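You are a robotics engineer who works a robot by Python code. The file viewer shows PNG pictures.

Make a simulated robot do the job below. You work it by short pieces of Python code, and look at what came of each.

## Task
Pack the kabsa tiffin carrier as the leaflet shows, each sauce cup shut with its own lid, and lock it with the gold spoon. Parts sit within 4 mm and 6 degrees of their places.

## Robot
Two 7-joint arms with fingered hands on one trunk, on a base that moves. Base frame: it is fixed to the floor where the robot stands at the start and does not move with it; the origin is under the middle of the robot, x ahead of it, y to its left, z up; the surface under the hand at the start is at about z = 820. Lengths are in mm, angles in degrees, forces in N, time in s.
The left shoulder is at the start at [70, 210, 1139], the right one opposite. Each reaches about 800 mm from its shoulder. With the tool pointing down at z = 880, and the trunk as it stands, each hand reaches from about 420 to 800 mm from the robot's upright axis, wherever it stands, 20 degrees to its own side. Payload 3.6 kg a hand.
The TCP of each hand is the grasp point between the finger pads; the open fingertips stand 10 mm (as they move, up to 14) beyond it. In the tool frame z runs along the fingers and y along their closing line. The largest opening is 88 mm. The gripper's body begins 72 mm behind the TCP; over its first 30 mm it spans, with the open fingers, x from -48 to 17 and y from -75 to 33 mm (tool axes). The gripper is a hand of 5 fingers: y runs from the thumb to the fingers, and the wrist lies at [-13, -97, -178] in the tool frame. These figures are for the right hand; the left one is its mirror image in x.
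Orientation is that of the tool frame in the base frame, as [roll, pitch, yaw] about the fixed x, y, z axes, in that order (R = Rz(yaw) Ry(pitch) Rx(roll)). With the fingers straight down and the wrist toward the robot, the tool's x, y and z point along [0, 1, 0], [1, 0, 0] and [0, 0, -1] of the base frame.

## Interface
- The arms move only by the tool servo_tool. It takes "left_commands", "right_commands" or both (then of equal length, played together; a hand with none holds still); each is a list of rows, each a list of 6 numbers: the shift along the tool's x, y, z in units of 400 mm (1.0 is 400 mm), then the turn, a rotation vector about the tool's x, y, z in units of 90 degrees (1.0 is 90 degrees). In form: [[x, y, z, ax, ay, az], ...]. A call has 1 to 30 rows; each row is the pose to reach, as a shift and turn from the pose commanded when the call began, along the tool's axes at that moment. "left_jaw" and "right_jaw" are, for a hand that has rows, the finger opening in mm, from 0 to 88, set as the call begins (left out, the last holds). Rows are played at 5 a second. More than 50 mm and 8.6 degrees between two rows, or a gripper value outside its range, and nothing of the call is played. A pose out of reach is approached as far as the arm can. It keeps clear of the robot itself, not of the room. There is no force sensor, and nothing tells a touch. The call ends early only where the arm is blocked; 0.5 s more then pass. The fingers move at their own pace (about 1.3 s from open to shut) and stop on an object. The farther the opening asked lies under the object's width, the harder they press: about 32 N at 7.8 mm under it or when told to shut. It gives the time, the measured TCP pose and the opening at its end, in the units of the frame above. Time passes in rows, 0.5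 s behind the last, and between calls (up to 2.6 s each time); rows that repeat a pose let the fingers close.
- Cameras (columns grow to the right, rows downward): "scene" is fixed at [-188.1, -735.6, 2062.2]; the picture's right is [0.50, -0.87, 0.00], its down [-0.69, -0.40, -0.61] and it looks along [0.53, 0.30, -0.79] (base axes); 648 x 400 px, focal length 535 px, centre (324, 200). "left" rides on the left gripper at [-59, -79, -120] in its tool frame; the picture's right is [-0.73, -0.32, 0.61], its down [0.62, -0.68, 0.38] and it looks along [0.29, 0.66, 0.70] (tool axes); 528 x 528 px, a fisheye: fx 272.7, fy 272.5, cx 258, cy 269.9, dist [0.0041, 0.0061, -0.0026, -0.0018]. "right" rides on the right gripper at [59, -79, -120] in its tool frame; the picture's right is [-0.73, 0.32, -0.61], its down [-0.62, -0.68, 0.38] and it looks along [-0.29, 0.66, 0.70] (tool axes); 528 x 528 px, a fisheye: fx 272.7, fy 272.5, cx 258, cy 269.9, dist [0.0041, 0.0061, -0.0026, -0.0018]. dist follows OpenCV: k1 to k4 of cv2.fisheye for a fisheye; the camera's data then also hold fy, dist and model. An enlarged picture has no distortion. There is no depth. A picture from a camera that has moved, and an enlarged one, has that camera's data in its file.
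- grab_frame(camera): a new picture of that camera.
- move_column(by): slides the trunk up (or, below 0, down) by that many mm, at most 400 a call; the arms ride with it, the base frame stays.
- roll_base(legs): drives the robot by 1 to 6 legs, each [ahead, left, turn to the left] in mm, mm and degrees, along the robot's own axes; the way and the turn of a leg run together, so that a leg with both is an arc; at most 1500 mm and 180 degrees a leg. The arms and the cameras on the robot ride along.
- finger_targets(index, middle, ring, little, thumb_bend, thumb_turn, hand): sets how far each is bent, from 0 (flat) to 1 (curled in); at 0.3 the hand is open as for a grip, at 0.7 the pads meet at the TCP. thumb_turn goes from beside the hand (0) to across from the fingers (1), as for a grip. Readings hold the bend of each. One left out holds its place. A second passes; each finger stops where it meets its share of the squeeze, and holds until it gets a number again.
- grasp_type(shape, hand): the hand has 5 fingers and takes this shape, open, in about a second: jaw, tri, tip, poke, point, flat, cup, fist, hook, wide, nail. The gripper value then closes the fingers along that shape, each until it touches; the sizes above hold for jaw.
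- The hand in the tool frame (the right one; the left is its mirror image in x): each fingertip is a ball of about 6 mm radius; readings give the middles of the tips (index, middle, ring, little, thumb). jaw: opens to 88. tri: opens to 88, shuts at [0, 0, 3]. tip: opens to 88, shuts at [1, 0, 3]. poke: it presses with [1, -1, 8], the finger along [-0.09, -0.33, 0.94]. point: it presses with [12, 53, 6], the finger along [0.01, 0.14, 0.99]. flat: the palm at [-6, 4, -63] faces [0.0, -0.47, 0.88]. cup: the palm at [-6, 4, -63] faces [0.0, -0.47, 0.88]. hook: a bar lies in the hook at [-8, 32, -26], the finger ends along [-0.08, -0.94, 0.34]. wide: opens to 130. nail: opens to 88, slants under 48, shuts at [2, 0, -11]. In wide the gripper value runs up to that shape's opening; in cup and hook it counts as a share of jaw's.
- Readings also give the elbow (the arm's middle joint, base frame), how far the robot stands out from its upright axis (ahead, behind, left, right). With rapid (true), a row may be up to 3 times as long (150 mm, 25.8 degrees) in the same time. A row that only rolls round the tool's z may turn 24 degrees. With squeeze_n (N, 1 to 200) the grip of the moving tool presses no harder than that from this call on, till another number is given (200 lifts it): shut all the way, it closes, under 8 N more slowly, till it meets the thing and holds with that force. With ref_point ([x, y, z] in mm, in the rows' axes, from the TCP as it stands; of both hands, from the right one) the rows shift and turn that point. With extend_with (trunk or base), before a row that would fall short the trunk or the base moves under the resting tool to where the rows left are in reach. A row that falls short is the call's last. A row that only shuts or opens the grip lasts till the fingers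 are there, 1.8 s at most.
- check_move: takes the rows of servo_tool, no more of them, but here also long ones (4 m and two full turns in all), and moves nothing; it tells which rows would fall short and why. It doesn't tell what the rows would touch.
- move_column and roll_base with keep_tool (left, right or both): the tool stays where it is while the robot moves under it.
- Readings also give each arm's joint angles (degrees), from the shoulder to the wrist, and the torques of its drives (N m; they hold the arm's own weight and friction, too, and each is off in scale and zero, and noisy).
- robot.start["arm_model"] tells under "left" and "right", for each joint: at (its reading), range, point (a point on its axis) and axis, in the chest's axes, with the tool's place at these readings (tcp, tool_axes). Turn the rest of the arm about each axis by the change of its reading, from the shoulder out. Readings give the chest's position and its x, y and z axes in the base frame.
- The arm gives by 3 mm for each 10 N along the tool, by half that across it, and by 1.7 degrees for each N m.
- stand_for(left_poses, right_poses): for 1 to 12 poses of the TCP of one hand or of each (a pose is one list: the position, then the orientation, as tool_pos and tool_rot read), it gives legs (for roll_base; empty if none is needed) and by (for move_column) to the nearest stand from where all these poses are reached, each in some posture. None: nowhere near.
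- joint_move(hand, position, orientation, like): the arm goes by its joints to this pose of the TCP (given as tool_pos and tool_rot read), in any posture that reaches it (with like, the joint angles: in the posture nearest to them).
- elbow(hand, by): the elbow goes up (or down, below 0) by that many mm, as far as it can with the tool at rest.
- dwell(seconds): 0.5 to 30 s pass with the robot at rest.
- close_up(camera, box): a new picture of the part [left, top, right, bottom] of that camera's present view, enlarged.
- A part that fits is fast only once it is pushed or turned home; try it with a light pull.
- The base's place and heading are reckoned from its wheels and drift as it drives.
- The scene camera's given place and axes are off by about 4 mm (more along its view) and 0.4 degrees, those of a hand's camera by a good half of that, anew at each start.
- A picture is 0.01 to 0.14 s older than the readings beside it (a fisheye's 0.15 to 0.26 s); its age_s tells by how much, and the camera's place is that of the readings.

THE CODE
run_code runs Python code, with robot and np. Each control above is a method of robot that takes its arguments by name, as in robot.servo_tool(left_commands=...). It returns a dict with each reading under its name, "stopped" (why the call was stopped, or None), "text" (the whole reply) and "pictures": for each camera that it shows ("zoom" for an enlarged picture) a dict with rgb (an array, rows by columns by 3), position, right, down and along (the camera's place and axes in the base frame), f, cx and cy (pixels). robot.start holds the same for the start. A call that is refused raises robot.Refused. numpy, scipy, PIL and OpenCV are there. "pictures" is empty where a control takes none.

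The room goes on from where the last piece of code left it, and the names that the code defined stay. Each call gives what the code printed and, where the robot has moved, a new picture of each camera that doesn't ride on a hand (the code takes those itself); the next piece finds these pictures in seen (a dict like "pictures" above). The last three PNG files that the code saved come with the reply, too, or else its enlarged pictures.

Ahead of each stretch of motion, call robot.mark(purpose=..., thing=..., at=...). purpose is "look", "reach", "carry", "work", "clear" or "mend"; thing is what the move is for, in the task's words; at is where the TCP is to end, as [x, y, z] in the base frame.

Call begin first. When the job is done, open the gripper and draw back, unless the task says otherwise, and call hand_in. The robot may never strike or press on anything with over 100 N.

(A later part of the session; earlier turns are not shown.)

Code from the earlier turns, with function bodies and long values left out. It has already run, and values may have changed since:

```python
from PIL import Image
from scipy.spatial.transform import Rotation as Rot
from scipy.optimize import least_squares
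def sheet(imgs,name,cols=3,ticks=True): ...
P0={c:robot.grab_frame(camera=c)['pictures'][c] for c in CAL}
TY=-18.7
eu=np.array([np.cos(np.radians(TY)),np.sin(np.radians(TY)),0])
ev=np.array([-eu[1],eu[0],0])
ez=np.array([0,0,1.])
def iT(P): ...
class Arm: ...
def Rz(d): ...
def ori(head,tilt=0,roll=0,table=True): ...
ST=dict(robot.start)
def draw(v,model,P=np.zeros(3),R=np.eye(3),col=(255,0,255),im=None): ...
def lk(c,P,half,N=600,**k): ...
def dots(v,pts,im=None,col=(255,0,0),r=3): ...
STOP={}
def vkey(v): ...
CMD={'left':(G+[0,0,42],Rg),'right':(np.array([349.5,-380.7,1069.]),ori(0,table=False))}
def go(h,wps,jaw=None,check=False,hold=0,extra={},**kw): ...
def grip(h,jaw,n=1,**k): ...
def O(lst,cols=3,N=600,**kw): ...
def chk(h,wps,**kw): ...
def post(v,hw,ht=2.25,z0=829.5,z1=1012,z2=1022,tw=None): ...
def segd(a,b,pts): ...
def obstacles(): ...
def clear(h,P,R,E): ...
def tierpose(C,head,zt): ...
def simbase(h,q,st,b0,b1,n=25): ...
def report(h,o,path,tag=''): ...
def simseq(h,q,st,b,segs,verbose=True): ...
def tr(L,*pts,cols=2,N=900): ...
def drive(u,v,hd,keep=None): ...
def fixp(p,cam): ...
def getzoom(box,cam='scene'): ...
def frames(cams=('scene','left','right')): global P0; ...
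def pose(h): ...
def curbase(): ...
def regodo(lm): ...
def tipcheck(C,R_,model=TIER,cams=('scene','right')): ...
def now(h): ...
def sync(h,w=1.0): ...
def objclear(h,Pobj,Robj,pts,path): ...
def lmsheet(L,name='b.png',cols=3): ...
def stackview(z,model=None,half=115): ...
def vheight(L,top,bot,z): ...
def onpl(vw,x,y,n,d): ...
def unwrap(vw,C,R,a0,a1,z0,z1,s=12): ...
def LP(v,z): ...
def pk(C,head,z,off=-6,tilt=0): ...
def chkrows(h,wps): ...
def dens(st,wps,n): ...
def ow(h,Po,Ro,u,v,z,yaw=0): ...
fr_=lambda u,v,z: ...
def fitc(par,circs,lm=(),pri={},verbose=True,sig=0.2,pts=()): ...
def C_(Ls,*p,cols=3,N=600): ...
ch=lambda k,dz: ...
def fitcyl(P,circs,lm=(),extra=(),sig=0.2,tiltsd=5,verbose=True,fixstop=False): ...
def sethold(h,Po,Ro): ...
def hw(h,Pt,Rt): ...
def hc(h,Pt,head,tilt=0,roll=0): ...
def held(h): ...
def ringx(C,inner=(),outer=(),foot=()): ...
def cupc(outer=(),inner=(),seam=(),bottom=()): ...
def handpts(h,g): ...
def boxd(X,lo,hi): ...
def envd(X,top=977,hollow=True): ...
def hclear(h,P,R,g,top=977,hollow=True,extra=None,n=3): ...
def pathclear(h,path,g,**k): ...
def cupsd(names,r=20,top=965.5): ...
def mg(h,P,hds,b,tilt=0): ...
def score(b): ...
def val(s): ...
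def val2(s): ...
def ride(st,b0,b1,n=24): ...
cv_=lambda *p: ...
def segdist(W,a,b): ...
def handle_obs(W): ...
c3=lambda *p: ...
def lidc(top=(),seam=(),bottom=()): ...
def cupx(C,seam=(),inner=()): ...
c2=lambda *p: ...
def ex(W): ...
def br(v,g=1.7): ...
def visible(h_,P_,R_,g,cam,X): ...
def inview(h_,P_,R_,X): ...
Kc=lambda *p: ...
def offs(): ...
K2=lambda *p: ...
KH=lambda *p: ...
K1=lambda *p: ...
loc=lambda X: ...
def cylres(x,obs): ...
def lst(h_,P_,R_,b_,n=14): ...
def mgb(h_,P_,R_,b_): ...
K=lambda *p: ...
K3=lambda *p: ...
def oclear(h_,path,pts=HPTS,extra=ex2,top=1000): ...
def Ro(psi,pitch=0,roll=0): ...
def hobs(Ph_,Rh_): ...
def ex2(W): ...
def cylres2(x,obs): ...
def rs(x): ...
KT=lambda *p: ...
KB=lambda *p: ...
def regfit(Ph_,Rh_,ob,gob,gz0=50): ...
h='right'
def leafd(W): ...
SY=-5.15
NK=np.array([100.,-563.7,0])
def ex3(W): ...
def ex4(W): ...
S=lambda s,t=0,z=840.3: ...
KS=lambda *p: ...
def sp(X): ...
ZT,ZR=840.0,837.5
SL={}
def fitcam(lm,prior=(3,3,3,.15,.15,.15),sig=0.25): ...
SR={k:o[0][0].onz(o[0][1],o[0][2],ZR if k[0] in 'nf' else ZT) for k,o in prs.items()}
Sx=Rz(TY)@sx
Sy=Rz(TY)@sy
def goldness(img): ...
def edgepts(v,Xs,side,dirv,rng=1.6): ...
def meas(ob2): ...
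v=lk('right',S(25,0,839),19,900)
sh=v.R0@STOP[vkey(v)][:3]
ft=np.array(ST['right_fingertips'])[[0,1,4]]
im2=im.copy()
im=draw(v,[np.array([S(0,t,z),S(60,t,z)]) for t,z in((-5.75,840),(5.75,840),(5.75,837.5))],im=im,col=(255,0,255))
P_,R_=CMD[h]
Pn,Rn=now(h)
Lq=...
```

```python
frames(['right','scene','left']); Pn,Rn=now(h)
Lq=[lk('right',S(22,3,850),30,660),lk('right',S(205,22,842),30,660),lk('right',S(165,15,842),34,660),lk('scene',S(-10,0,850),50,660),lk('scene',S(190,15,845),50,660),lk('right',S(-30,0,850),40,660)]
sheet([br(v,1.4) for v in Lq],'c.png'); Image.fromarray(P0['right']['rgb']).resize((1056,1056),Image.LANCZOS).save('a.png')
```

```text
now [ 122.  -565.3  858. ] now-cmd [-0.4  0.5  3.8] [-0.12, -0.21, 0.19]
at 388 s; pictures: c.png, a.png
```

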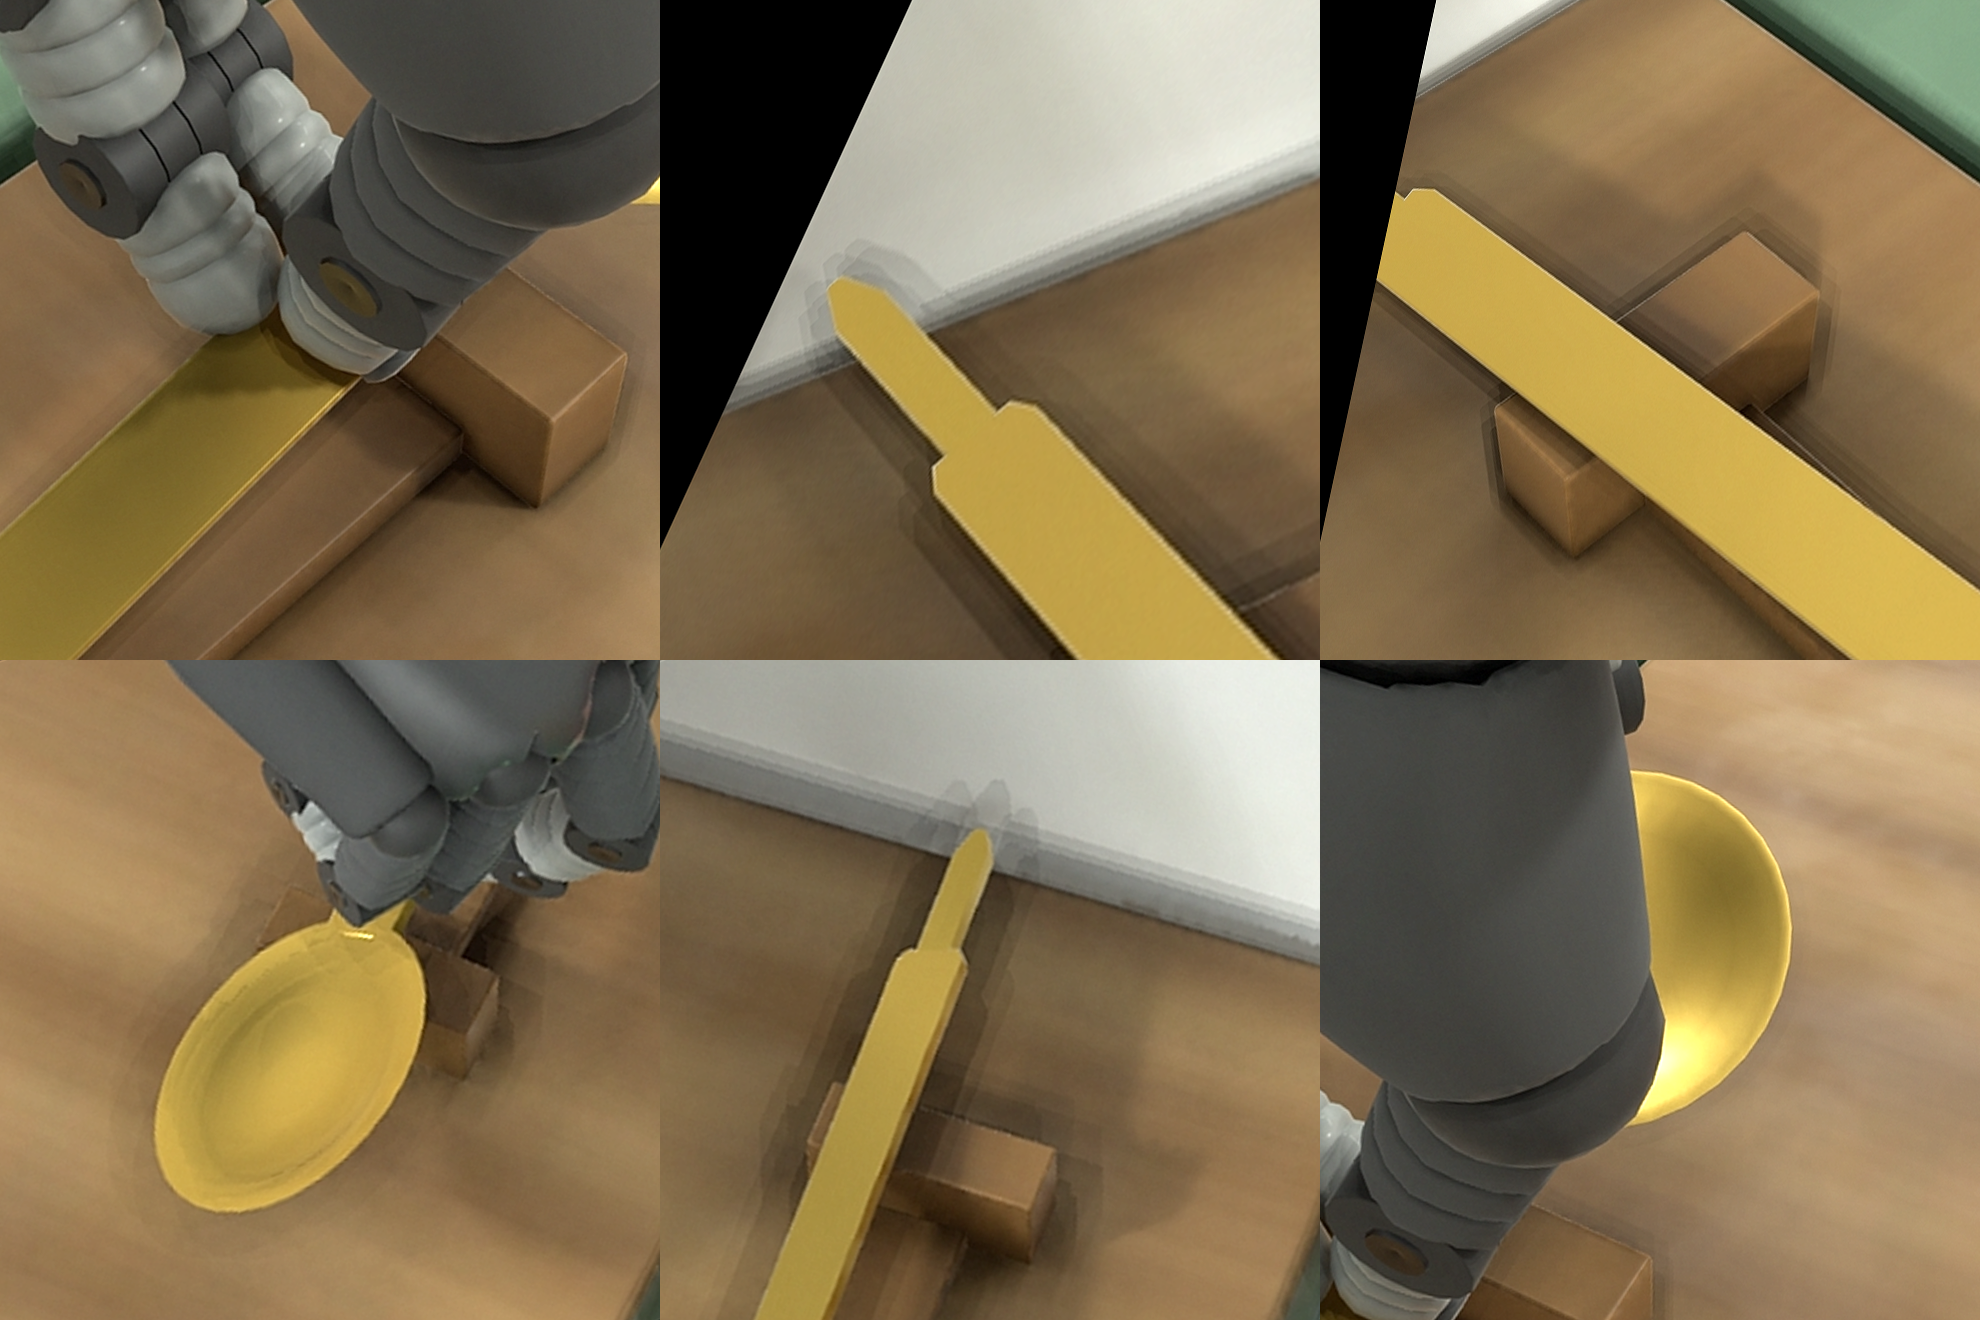

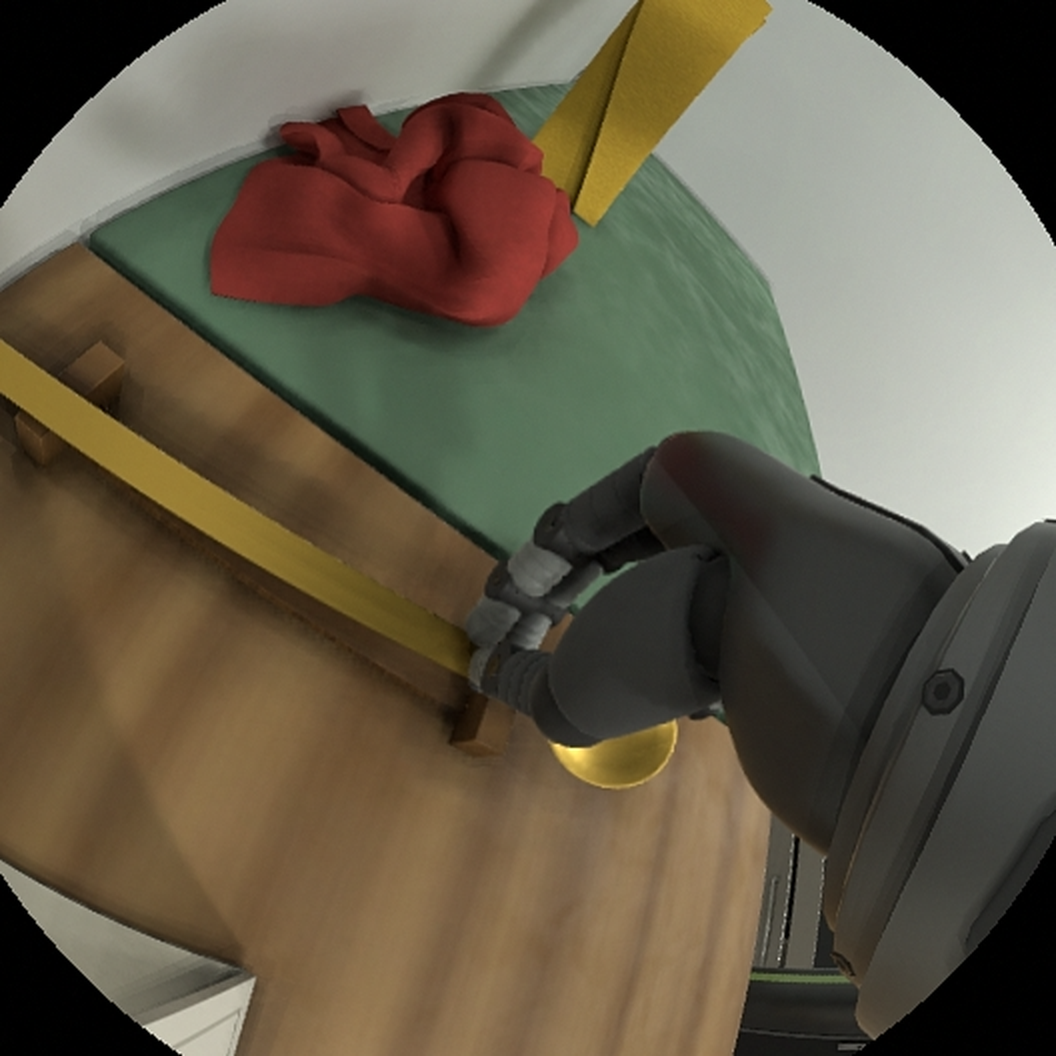

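```python
x=fitcam([(SR[k],K(p)[0]) for k,p in dict(f1=(1496,406),f2=(1568,479),f3=(1745,231),f4=(1820,290),n1=(550,420),n2=(628,353)).items()],prior=(3,3,3,.08,.08,.08))
sh=Lq[0].R0@x[:3]; print('TCP',sp(Pn+sh),[sp(Pn+sh+Rn@f).tolist() for f in np.array(ST['right_fingertips'])[[0,1,4]]])
SPM=dict(tip=(224.2,0,0),tipL=(224.2,1,0),tipR=(224.2,-1,0),tapL=(219.2,3,0),tapR=(219.2,-3,0),bL=(199.5,2.85,0),bR=(199.5,-2.85,0),sL=(199.5,4.5,0),sR=(199.5,-4.5,0),cL=(197.3,5.8,0),cR=(197.3,-5.8,0))
aa=np.linspace(0,2*np.pi,200); BOWL=np.c_[-27+27*np.cos(aa),20*np.sin(aa),0*aa]
SPO=[BOWL,np.array([(0,5.8,0),(197.3,5.8,0),(199.5,4.5,0),(199.5,2.85,0),(219.2,3,0),(224.2,1,0),(224.2,-1,0),(219.2,-3,0),(199.5,-2.85,0),(199.5,-4.5,0),(197.3,-5.8,0),(0,-5.8,0)],float)]
def fitspoon(pts,bowl,edges,P,R,sig=0.25,prior=0.02):
    "pts [(name,(v,x,y))]; bowl [(v,x,y)]; edges [((t,z),(v,x,y))]"
    def un(x): return P+x[:3],Rot.from_rotvec(np.radians(x[3:])).as_matrix()@R
    def res(x):
        p,r=un(x); out=[]
        for m,(v,a,c) in pts:
            X=p+r@np.array(SPM[m] if isinstance(m,str) else m,float); out+=list((v.proj(X).ravel()-[a,c])*np.linalg.norm(X-v.pos0)/v.f/sig)
        for v,a,c in bowl:
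            X=v.onplane(a,c,p,r[:,2]); m=r.T@(X-p); e=np.hypot((m[0]+27)/27,m[1]/20); out.append((e-1)*21/sig/1.5)
        for (t,z),(v,a,c) in edges:
            o,d=v.ray(a,c); n=np.cross(d,r[:,0]); n/=np.linalg.norm(n); out.append((p+r@np.array([0,t,z])-o)@n/sig)
        return np.r_[out,x*prior]
    s=least_squares(res,np.zeros(6)); p,r=un(s.x); sd=np.sqrt(np.diag(np.linalg.inv(s.jac.T@s.jac)))
    print('neck',iT(p).round(1),'tip',iT(p+r@np.array([224.2,0,0])).round(1),'roll,pitch,yaw',Rot.from_matrix(Rz(-TY)@r).as_euler('xyz',degrees=True).round(2),'sd',sd.round(2),'\n res',(s.fun[:-6]*sig).round(1).tolist()); return p,r
pts=O(Lq,N=660,tip=[(836,280),(982,829)],sL=[(933,465),(902,952)],sR=[(1012,402),(957,949)],cL=[(935,492)],cR=[(1036,405)],bL=[(944,456)],bR=[(996,411)])
bowl=K((155,1130),(220,1212),(330,1163),(425,1000),(250,962),(185,1030),(1790,930),(1650,772),(1745,810),(1755,1040))
edges=[((-5.8,0),o) for o in K((0,531),(218,336))]+[((5.8,0),o) for o in K((72,659),(345,378))]
Ps,Rs=fitspoon(pts,bowl,edges,S(0,0,850),Rz(TY+SY+5)@Rot.from_euler('x',-25,degrees=True).as_matrix())
for s in(0,10,24,165): print(s,[sp(Ps+Rs@np.array([s,t,z])).tolist() for t,z in((5.8,-2.5),(0,-1.25),(-5.8,0))])
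print([ (Rs.T@(Pn+sh+Rn@f-Ps)).round(1).tolist() for f in np.array(ST['right_fingertips'])[[0,1,4]]])
sheet([draw(v,SPO,Ps,Rs,im=br(v,1.4)) for v in Lq],'c.png')
```

```text
stop [ 1.2 -5.6  5.6 -1.1  0.3  2.2] world shift [ 0.2 -7.9 -1.1] sd [0.3 0.3 0.2 0.1 0.1 0.1] 
 res [1.3, -1.9, 0.8, -2.2, 2.4, -0.7, 1.4, -0.3, 1.8, 3.1, 2.5, 3.4]
TCP [ 23.   -7.5 856.9] [[30.2, -10.9, 854.4], [18.0, -13.1, 855.2], [23.3, -2.0, 856.3]]
neck [  91.  -565.1  858.1] tip [ 315.  -559.4  850.3] roll,pitch,yaw [-20.1   2.    1.4] sd [0.1 0.1 0.2 0.8 0.3 0. ] 
 res [-3.0, -1.3, 3.3, 0.7, -2.0, 0.0, 3.8, 0.7, -1.4, -0.5, 3.5, 1.5, -2.0, 0.0, -1.1, -0.2, -1.6, -0.3, -1.4, -0.2, -1.6, -4.0, -3.9, 2.3, 2.7, 1.2, -2.6, -3.7, -4.2, 0.9, -0.4, 0.1, -1.0, -1.6]
0 [[-9.5, 2.4, 853.7], [-8.8, -2.6, 856.9], [-8.1, -7.6, 860.1]]
10 [[0.4, 3.5, 853.4], [1.1, -1.4, 856.6], [1.8, -6.4, 859.7]]
24 [[14.3, 5.1, 852.9], [15.0, 0.2, 856.1], [15.7, -4.8, 859.3]]
165 [[154.3, 21.3, 848.0], [155.0, 16.3, 851.2], [155.7, 11.4, 854.4]]
[[37.9, -11.5, -6.8], [25.5, -12.4, -6.7], [32.0, -3.1, -1.9]]
at 388 s; pictures: c.png
```

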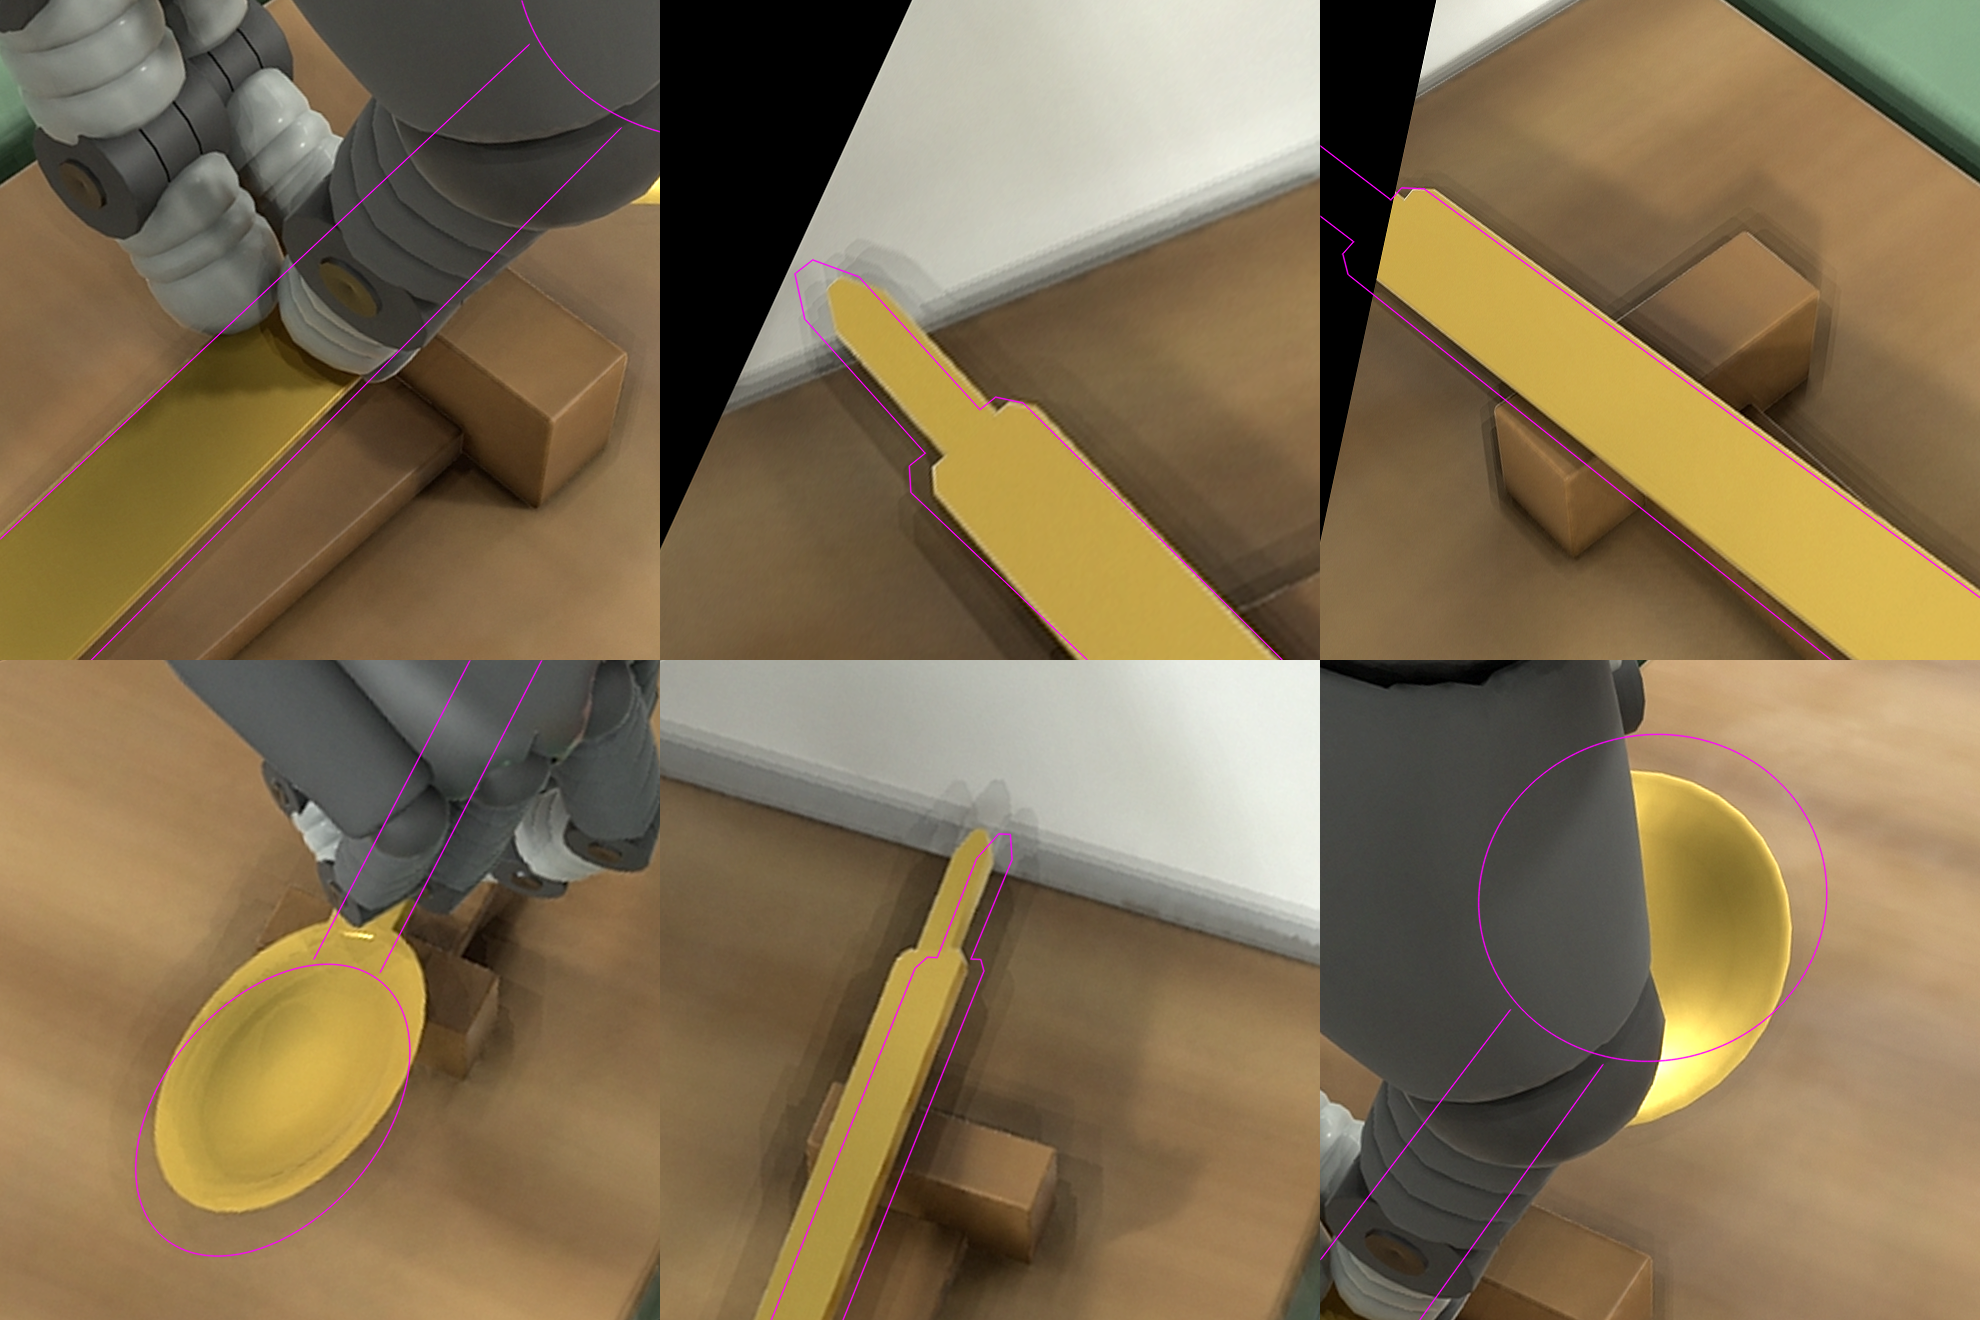

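```python
STOP[vkey(Lq[0])]=np.zeros(6)
for k,p in dict(f1=(1496,406),f2=(1568,479),f3=(1745,231),f4=(1820,290),n1=(550,420),n2=(628,353)).items():
    v,a,c=K(p)[0]; print(k,sp(v.onz(a,c,ZR)),sp(SR[k]))
for k,p in dict(f1=(833,1083),f2=(808,1138),f3=(1056,1148),f4=(1031,1208),n1=(290,888),n2=(259,938),n3=(498,976),n4=(464,1033)).items():
    v,a,c=K(p)[0]; print('scene',k,sp(v.onz(a,c,ZR)),sp(SL[k]))
Ps,Rs=fitspoon(pts,bowl,edges,S(0,0,850),Rz(TY+SY+5)@Rot.from_euler('x',-25,degrees=True).as_matrix())
for s in(0,10,24,165): print(s,[sp(Ps+Rs@np.array([s,t,z])).tolist() for t,z in((5.8,-2.5),(0,-1.25),(-5.8,0))])
print([ (Rs.T@(Pn+Rn@f-Ps)).round(1).tolist() for f in np.array(ST['right_fingertips'])[[0,1,4]]])
sheet([draw(v,SPO,Ps,Rs,im=br(v,1.4)) for v in Lq],'c.png')
```

```text
f1 [169.5  31.5 837.5] [172.   17.5 837.5]
f2 [157.8  30.7 837.5] [160.6  17.5 837.5]
f3 [172.3  -3.9 837.5] [171.7 -18.1 837.5]
f4 [160.9  -5.  837.5] [160.2 -17.6 837.5]
n1 [  6.8  17.7 837.5] [ 10.2  17.4 837.5]
n2 [ -4.8  17.  837.5] [ -1.1  17.8 837.5]
scene f1 [169.2  31.6 837.5] [171.6  17.6 837.5]
scene f2 [158.7  30.9 837.5] [161.   17.6 837.5]
scene f3 [172.6  -3.9 837.5] [171.7 -18.4 837.5]
scene f4 [161.3  -4.9 837.5] [160.9 -18.4 837.5]
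scene n1 [  7.7  17.8 837.5] [  9.5  17.7 837.5]
scene n2 [ -2.2  17.4 837.5] [ -1.   18.4 837.5]
scene n3 [ 10.9 -17.5 837.5] [  9.8 -17.5 837.5]
scene n4 [ -0.2 -18.  837.5] [ -0.6 -16.9 837.5]
neck [  98.7 -563.   856.6] tip [ 321.9 -552.4  838.2] roll,pitch,yaw [-23.7   4.7   2.7] sd [0.1 0.1 0.2 0.7 0.2 0. ] 
 res [0.2, 0.3, -1.0, 0.4, 0.1, 0.1, 0.1, -0.1, 0.0, -0.3, -0.3, 0.1, 0.1, -0.1, 0.1, -0.1, 0.4, -0.2, 0.2, 0.0, -0.3, 0.6, -0.1, 0.5, -0.3, -0.2, 0.3, 0.2, 1.0, 0.1, 0.2, 0.7, 0.1, -0.6]
0 [[-2.3, 4.8, 852.0], [-1.3, 0.1, 855.5], [-0.4, -4.6, 858.9]]
10 [[7.6, 6.2, 851.2], [8.5, 1.5, 854.7], [9.5, -3.2, 858.1]]
24 [[21.4, 8.1, 850.1], [22.4, 3.4, 853.5], [23.3, -1.3, 857.0]]
165 [[160.6, 27.3, 838.5], [161.6, 22.6, 842.0], [162.5, 17.9, 845.4]]
[[29.8, -7.6, -2.0], [17.4, -8.0, -2.3], [24.1, 0.7, 3.3]]
at 388 s; pictures: c.png
```

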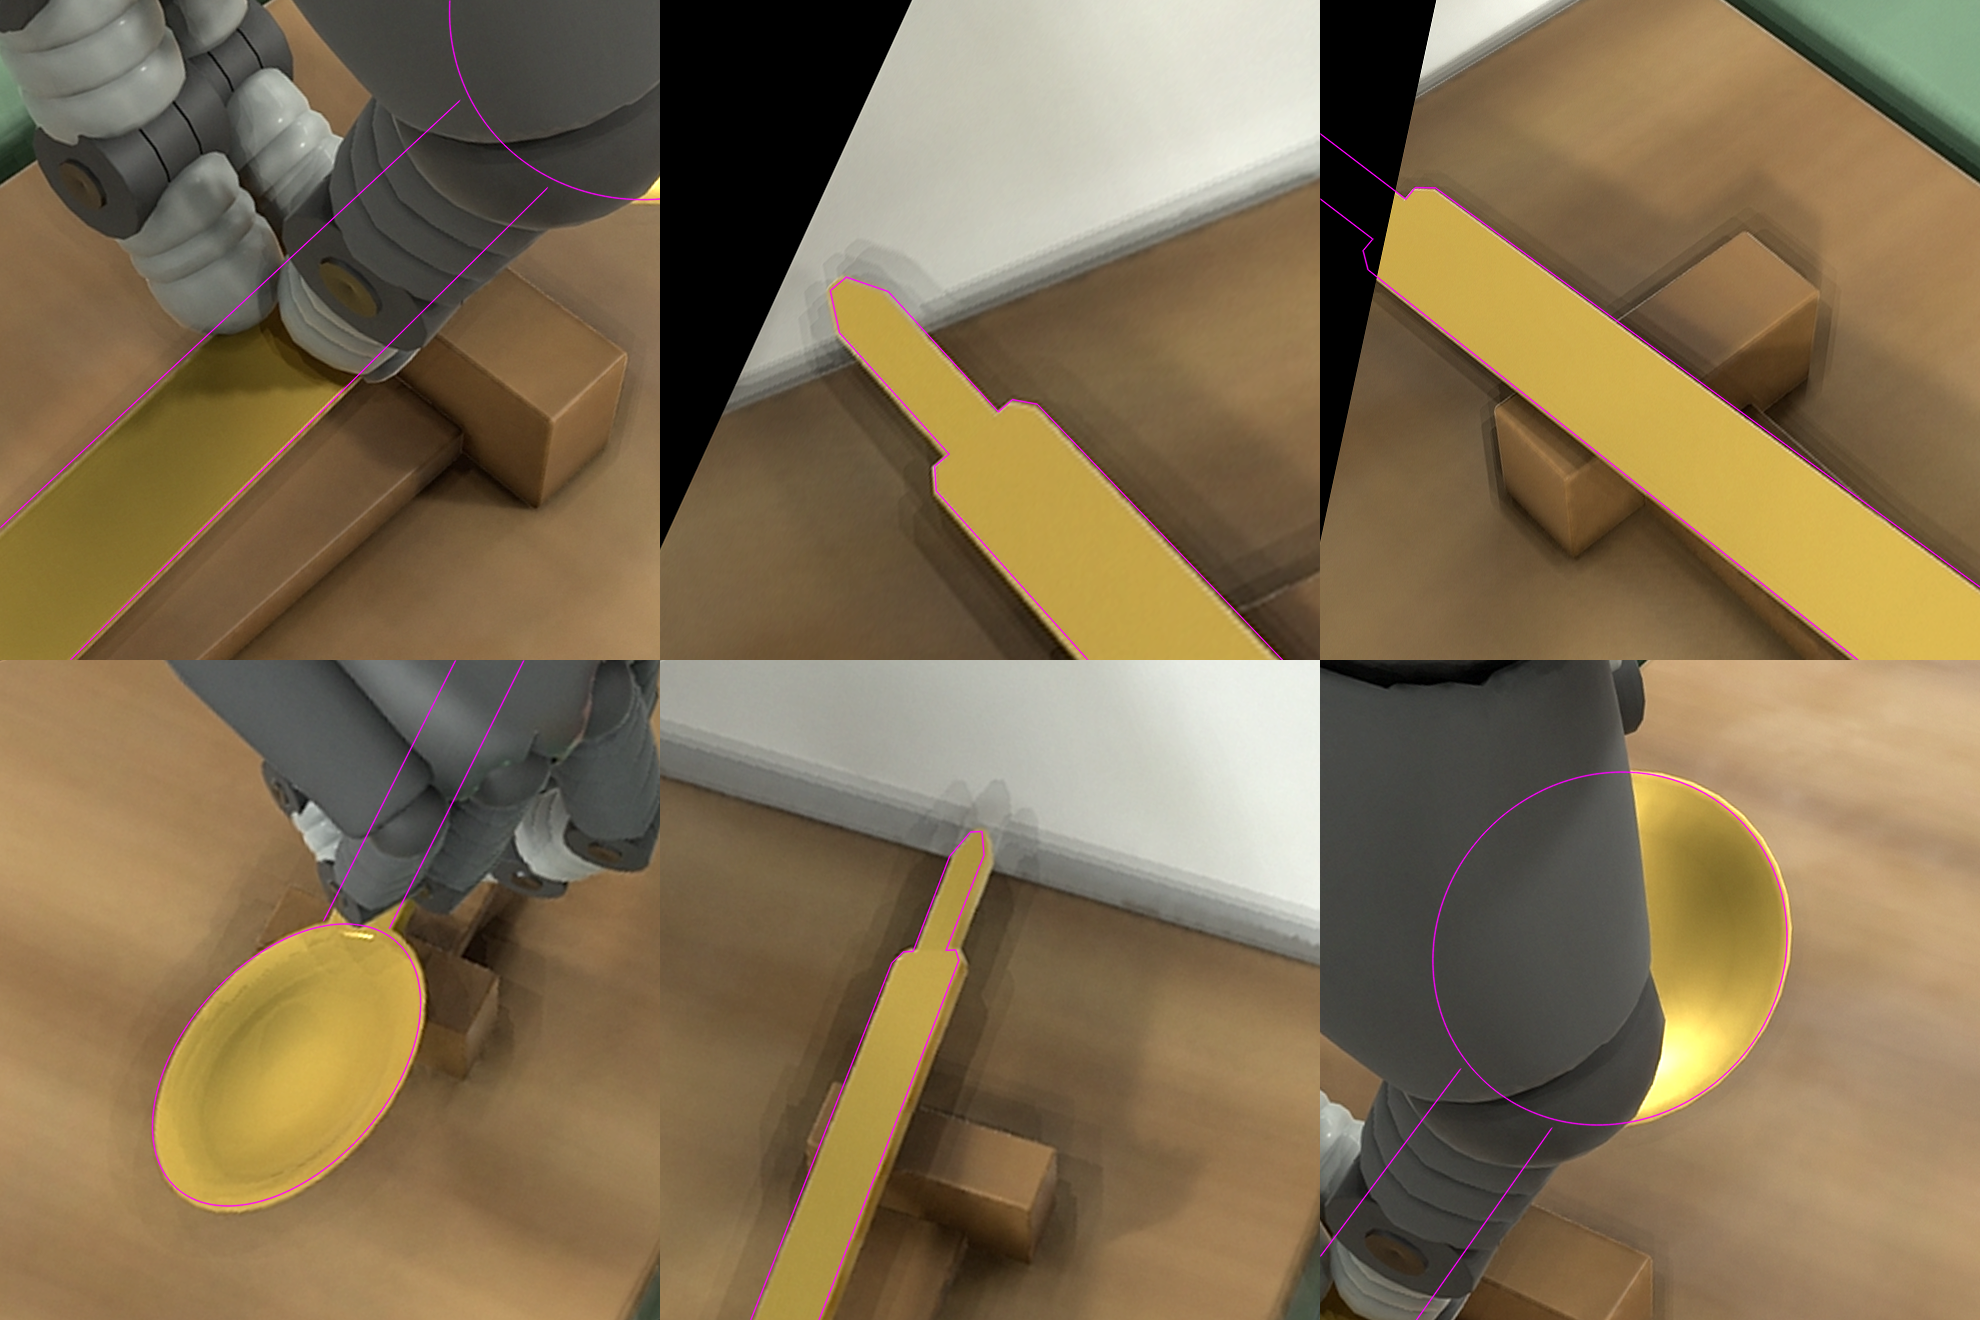

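```python
P_,R_=CMD[h]
robot.mark(purpose='mend',thing='gold spoon',at=(P_-ez*14).round().tolist())
go(h,[(P_-ez*13.5+Sx*0.8+Sy*0.8,R_)],v=5,ease=1.5)
grip(h,19,n=1,squeeze_n=10)
frames(['right','scene']); Pn,Rn=now(h)
Lq=[lk('right',S(22,3,841),30,660),lk('right',S(205,27,840),30,660),lk('right',S(165,15,840),34,660),lk('scene',S(-10,0,840),50,660),lk('scene',S(190,18,840),50,660),lk('right',S(-30,0,840),40,660)]
sheet([br(v,1.4) for v in Lq],'c.png')
```

```text
right T [ 123.8 -566.2  845.3] rot [179.8, 1.1, -23.9] gap 2.9 q [59.4, 41.8, -115.1, 41.3, 78.4, -68.4, 139.3] t 389.8 stopped None
  meas-cmd [ 0.5 -1.1  4.6] [-0.23, -0.28, -0.0]
right T [ 122.6 -565.9  842.3] rot [180.0, 1.2, -23.8] gap 19.9 q [59.1, 41.6, -115.0, 41.0, 78.4, -68.2, 139.3] t 391.5 stopped None
[[7.1, 16.1, 2.3], [-6.3, 15.9, 2.7], [-20.9, -6.1, -47.3], [-30.0, -7.1, -53.0], [-0.8, -16.7, 2.9]]
now [ 123.6 -565.4  842.5] now-cmd [ 0.4 -0.3  1.8] [0.02, -0.22, 0.14]
at 391 s; pictures: scene, c.png
```

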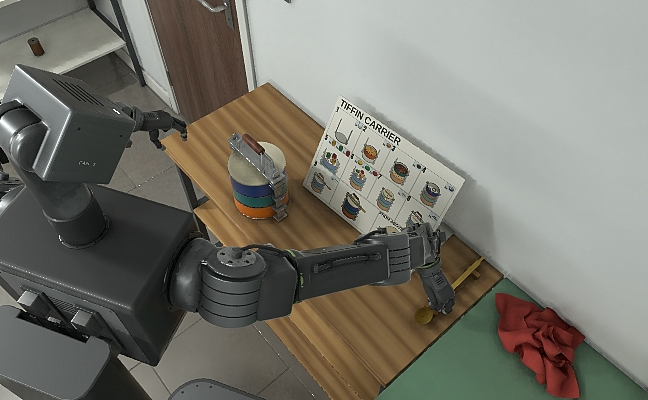

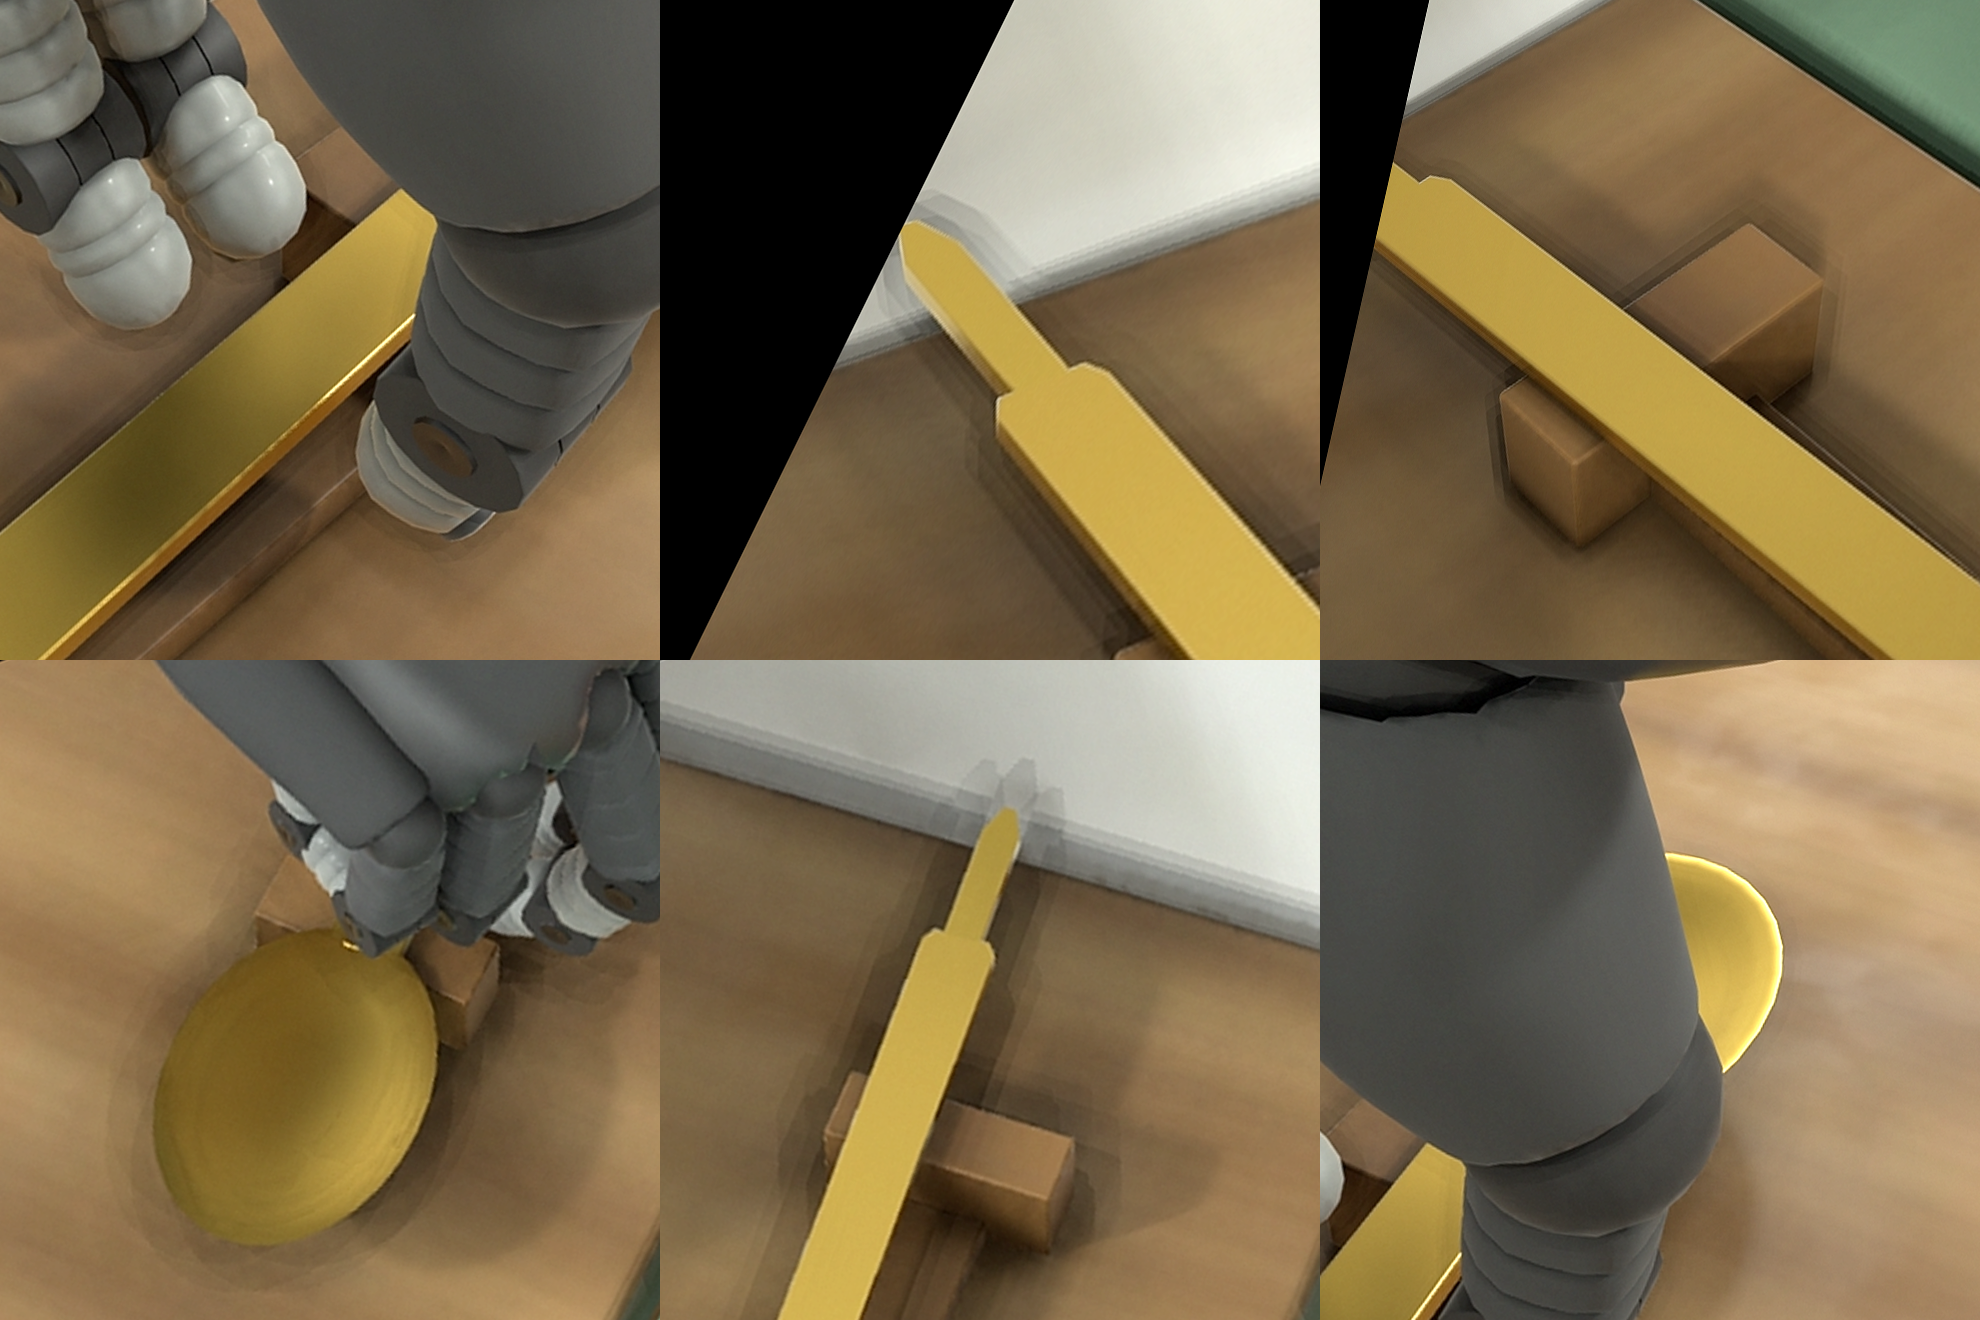

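```python
pts=O(Lq,N=660,tip=[(1009,808)],sL=[(932,930)],sR=[(985,941)],cL=[(921,941)],cR=[(993,957)],bL=[(945,931)],bR=[(975,939)])
bowl=K((154,1115),(255,1246),(370,1195),(436,1050),(250,950),(180,1020),(190,1215))
old=(NK.copy(),SY)
def flatfit(pts,bowl,edges,P,R):
    def un(x): return P+x[0]*eu+x[1]*ev,Rz(x[2])@R
    def res(x):
        p,r=un(x); out=[]
        for m,(v,a,c) in pts: out+=list((r.T@(v.onz(a,c,ZT)-p)-SPM[m])[:2])
        for v,a,c in bowl:
            m=r.T@(v.onz(a,c,ZT)-p); out.append((np.hypot((m[0]+27)/27.3,m[1]/20.3)-1)*21)
        return np.array(out)
    s=least_squares(res,np.zeros(3)); print(s.fun.round(1).tolist()); return un(s.x)
Ps,Rs=flatfit(pts,bowl,[],S(0,0,ZT),Rz(TY+3))
NK=iT(Ps)*[1,1,0]; SY=Rot.from_matrix(Rz(-TY)@Rs).as_euler('xyz',degrees=True)[2]; print(NK,SY)
sx=np.array([np.cos(np.radians(SY)),np.sin(np.radians(SY)),0]); sy=np.array([-sx[1],sx[0],0]); Sx=Rz(TY)@sx; Sy=Rz(TY)@sy
SL={}
for k,p in dict(f1=(848,1072),f2=(824,1130),f3=(1075,1138),f4=(1049,1198),n2=(257,912),n3=(499,944),n4=(465,1005)).items():
    v,a,c=K(p)[0]; SL[k]=v.onz(a,c,ZR); print(k,sp(SL[k]))
for k in('tip','sL','sR'): SL[k]=Ps+Rs@np.array(SPM[k])
ob2=dict(f1=(1501,392),f2=(1574,463),f3=(1750,223),f4=(1823,281),tip=(908,223),sL=(997,398),sR=(1086,363))
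def fitcam2(lm,ed,prior=(3,3,3,.08,.08,.08),sig=0.3):
    key=vkey(lm[0][1][0])
    def res(x):
        STOP[key]=x; out=[]
        for X,(v,u,w) in lm: out+=list((v.proj(X).ravel()-[u,w])*np.linalg.norm(X-v.pos0)/v.f/sig)
        for (t,z),(v,a,c) in ed:
            o,d=v.ray(a,c); n=np.cross(d,Sx); n/=np.linalg.norm(n); out.append((S(0,t,z)-o)@n/sig)
        return np.r_[out,x/np.array(prior)]
    s=least_squares(res,np.zeros(6)); res(s.x); v=lm[0][1][0]; sh=v.R0@s.x[:3]
    print('stop',s.x.round(2),'world shift',(Rz(-TY)@sh).round(2),'\n res',(s.fun[:-6]*sig).round(1).tolist())
    print('TCP',sp(Pn+sh)); return sh
ed=[((-5.8,839.9),o) for o in K((0,529),(402,189))]+[((5.8,837.6),o) for o in K((66,659),(410,341))]
sh=fitcam2([(SL[k],K(p)[0]) for k,p in ob2.items()],ed)
print('rest face',[sp(Lq[0].onz(a,c,ZR)).tolist() for a,c in((309,194),(355,224))])
SR={k:K(p)[0][0].onz(*K(p)[0][1:],ZR if k[0]=='f' else ZT) for k,p in ob2.items()}
```

```text
[0.0, -0.1, -0.4, -0.1, 0.1, 0.6, -0.6, -0.4, -0.2, -0.1, 0.0, -0.4, -0.0, 0.5, -0.7, 0.1, -0.5, 0.1, 0.6, 0.1, -0.5]
[  99.5 -563.8    0. ] 2.46741741524751
f1 [172.2   9.3 837.5]
f2 [161.2   9.6 837.5]
f3 [171.  -26.9 837.5]
f4 [159.6 -26.3 837.5]
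n2 [ -0.3  17.4 837.5]
n3 [  9.2 -18.6 837.5]
n4 [ -2.5 -17.9 837.5]
stop [-0.1  0.8 -0.9  0.   0.   0. ] world shift [-0.   1.1  0.2] 
 res [0.1, 0.4, 0.1, -0.2, 0.1, -0.5, 0.2, -0.6, 0.1, 0.3, -0.0, 0.2, -0.2, 0.1, -0.4, -0.0, -0.1, 0.0]
TCP [ 24.1  -1.5 842.7]
rest face [[8.6, -13.8, 837.5], [8.6, -7.7, 837.5]]
at 391 s; pictures: none, as the robot has not moved
```

```python
P_,R_=CMD[h]; Rg=ori(SY-90-0.1,1.2,-1.0); cm=P_-0.4*Sx+1.5*Sy-1.4*ez
print(hclear(h,S(23.7,0,841.3),Rg,19,top=1003,hollow=False,extra=ex3,n=6), chk(h,[(cm,Rg)]))
robot.mark(purpose='mend',thing='gold spoon',at=S(23.7,0,841.3).round().tolist())
go(h,[(cm,Rg)],v=2,w=3,ease=1.5,hold=0)
frames(['right']); Pn,Rn=now(h)
Lq=[lk('right',S(22,0,841),30,660),lk('right',S(210),24,660),lk('right',S(165,-8),32,660)]
sheet([br(v,1.4) for v in Lq],'c.png')
```

```text
[(1.0, 'rest', 'mid'), (3.7, 'shaft', 'thumb'), (9.3, 'table', 'thumb'), (10.0, 'bowl', 'mid'), (25.5, 'leaf', 'cam'), (77.1, 'leafb', 'thumb')] every row is in reach
right T [ 124.6 -564.4  841.5] rot [178.8, 0.9, -16.3] gap 19.8 q [60.1, 43.2, -117.3, 46.7, 72.8, -66.0, 139.9] t 392.9 stopped None
  meas-cmd [ 1.9 -0.8  2.2] [0.0, -0.1, -0.02]
now [ 124.8 -563.6  840. ] now-cmd [2.1 0.  0.8] [0.08, -0.18, -0.01]
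at 393 s; pictures: scene, c.png
```

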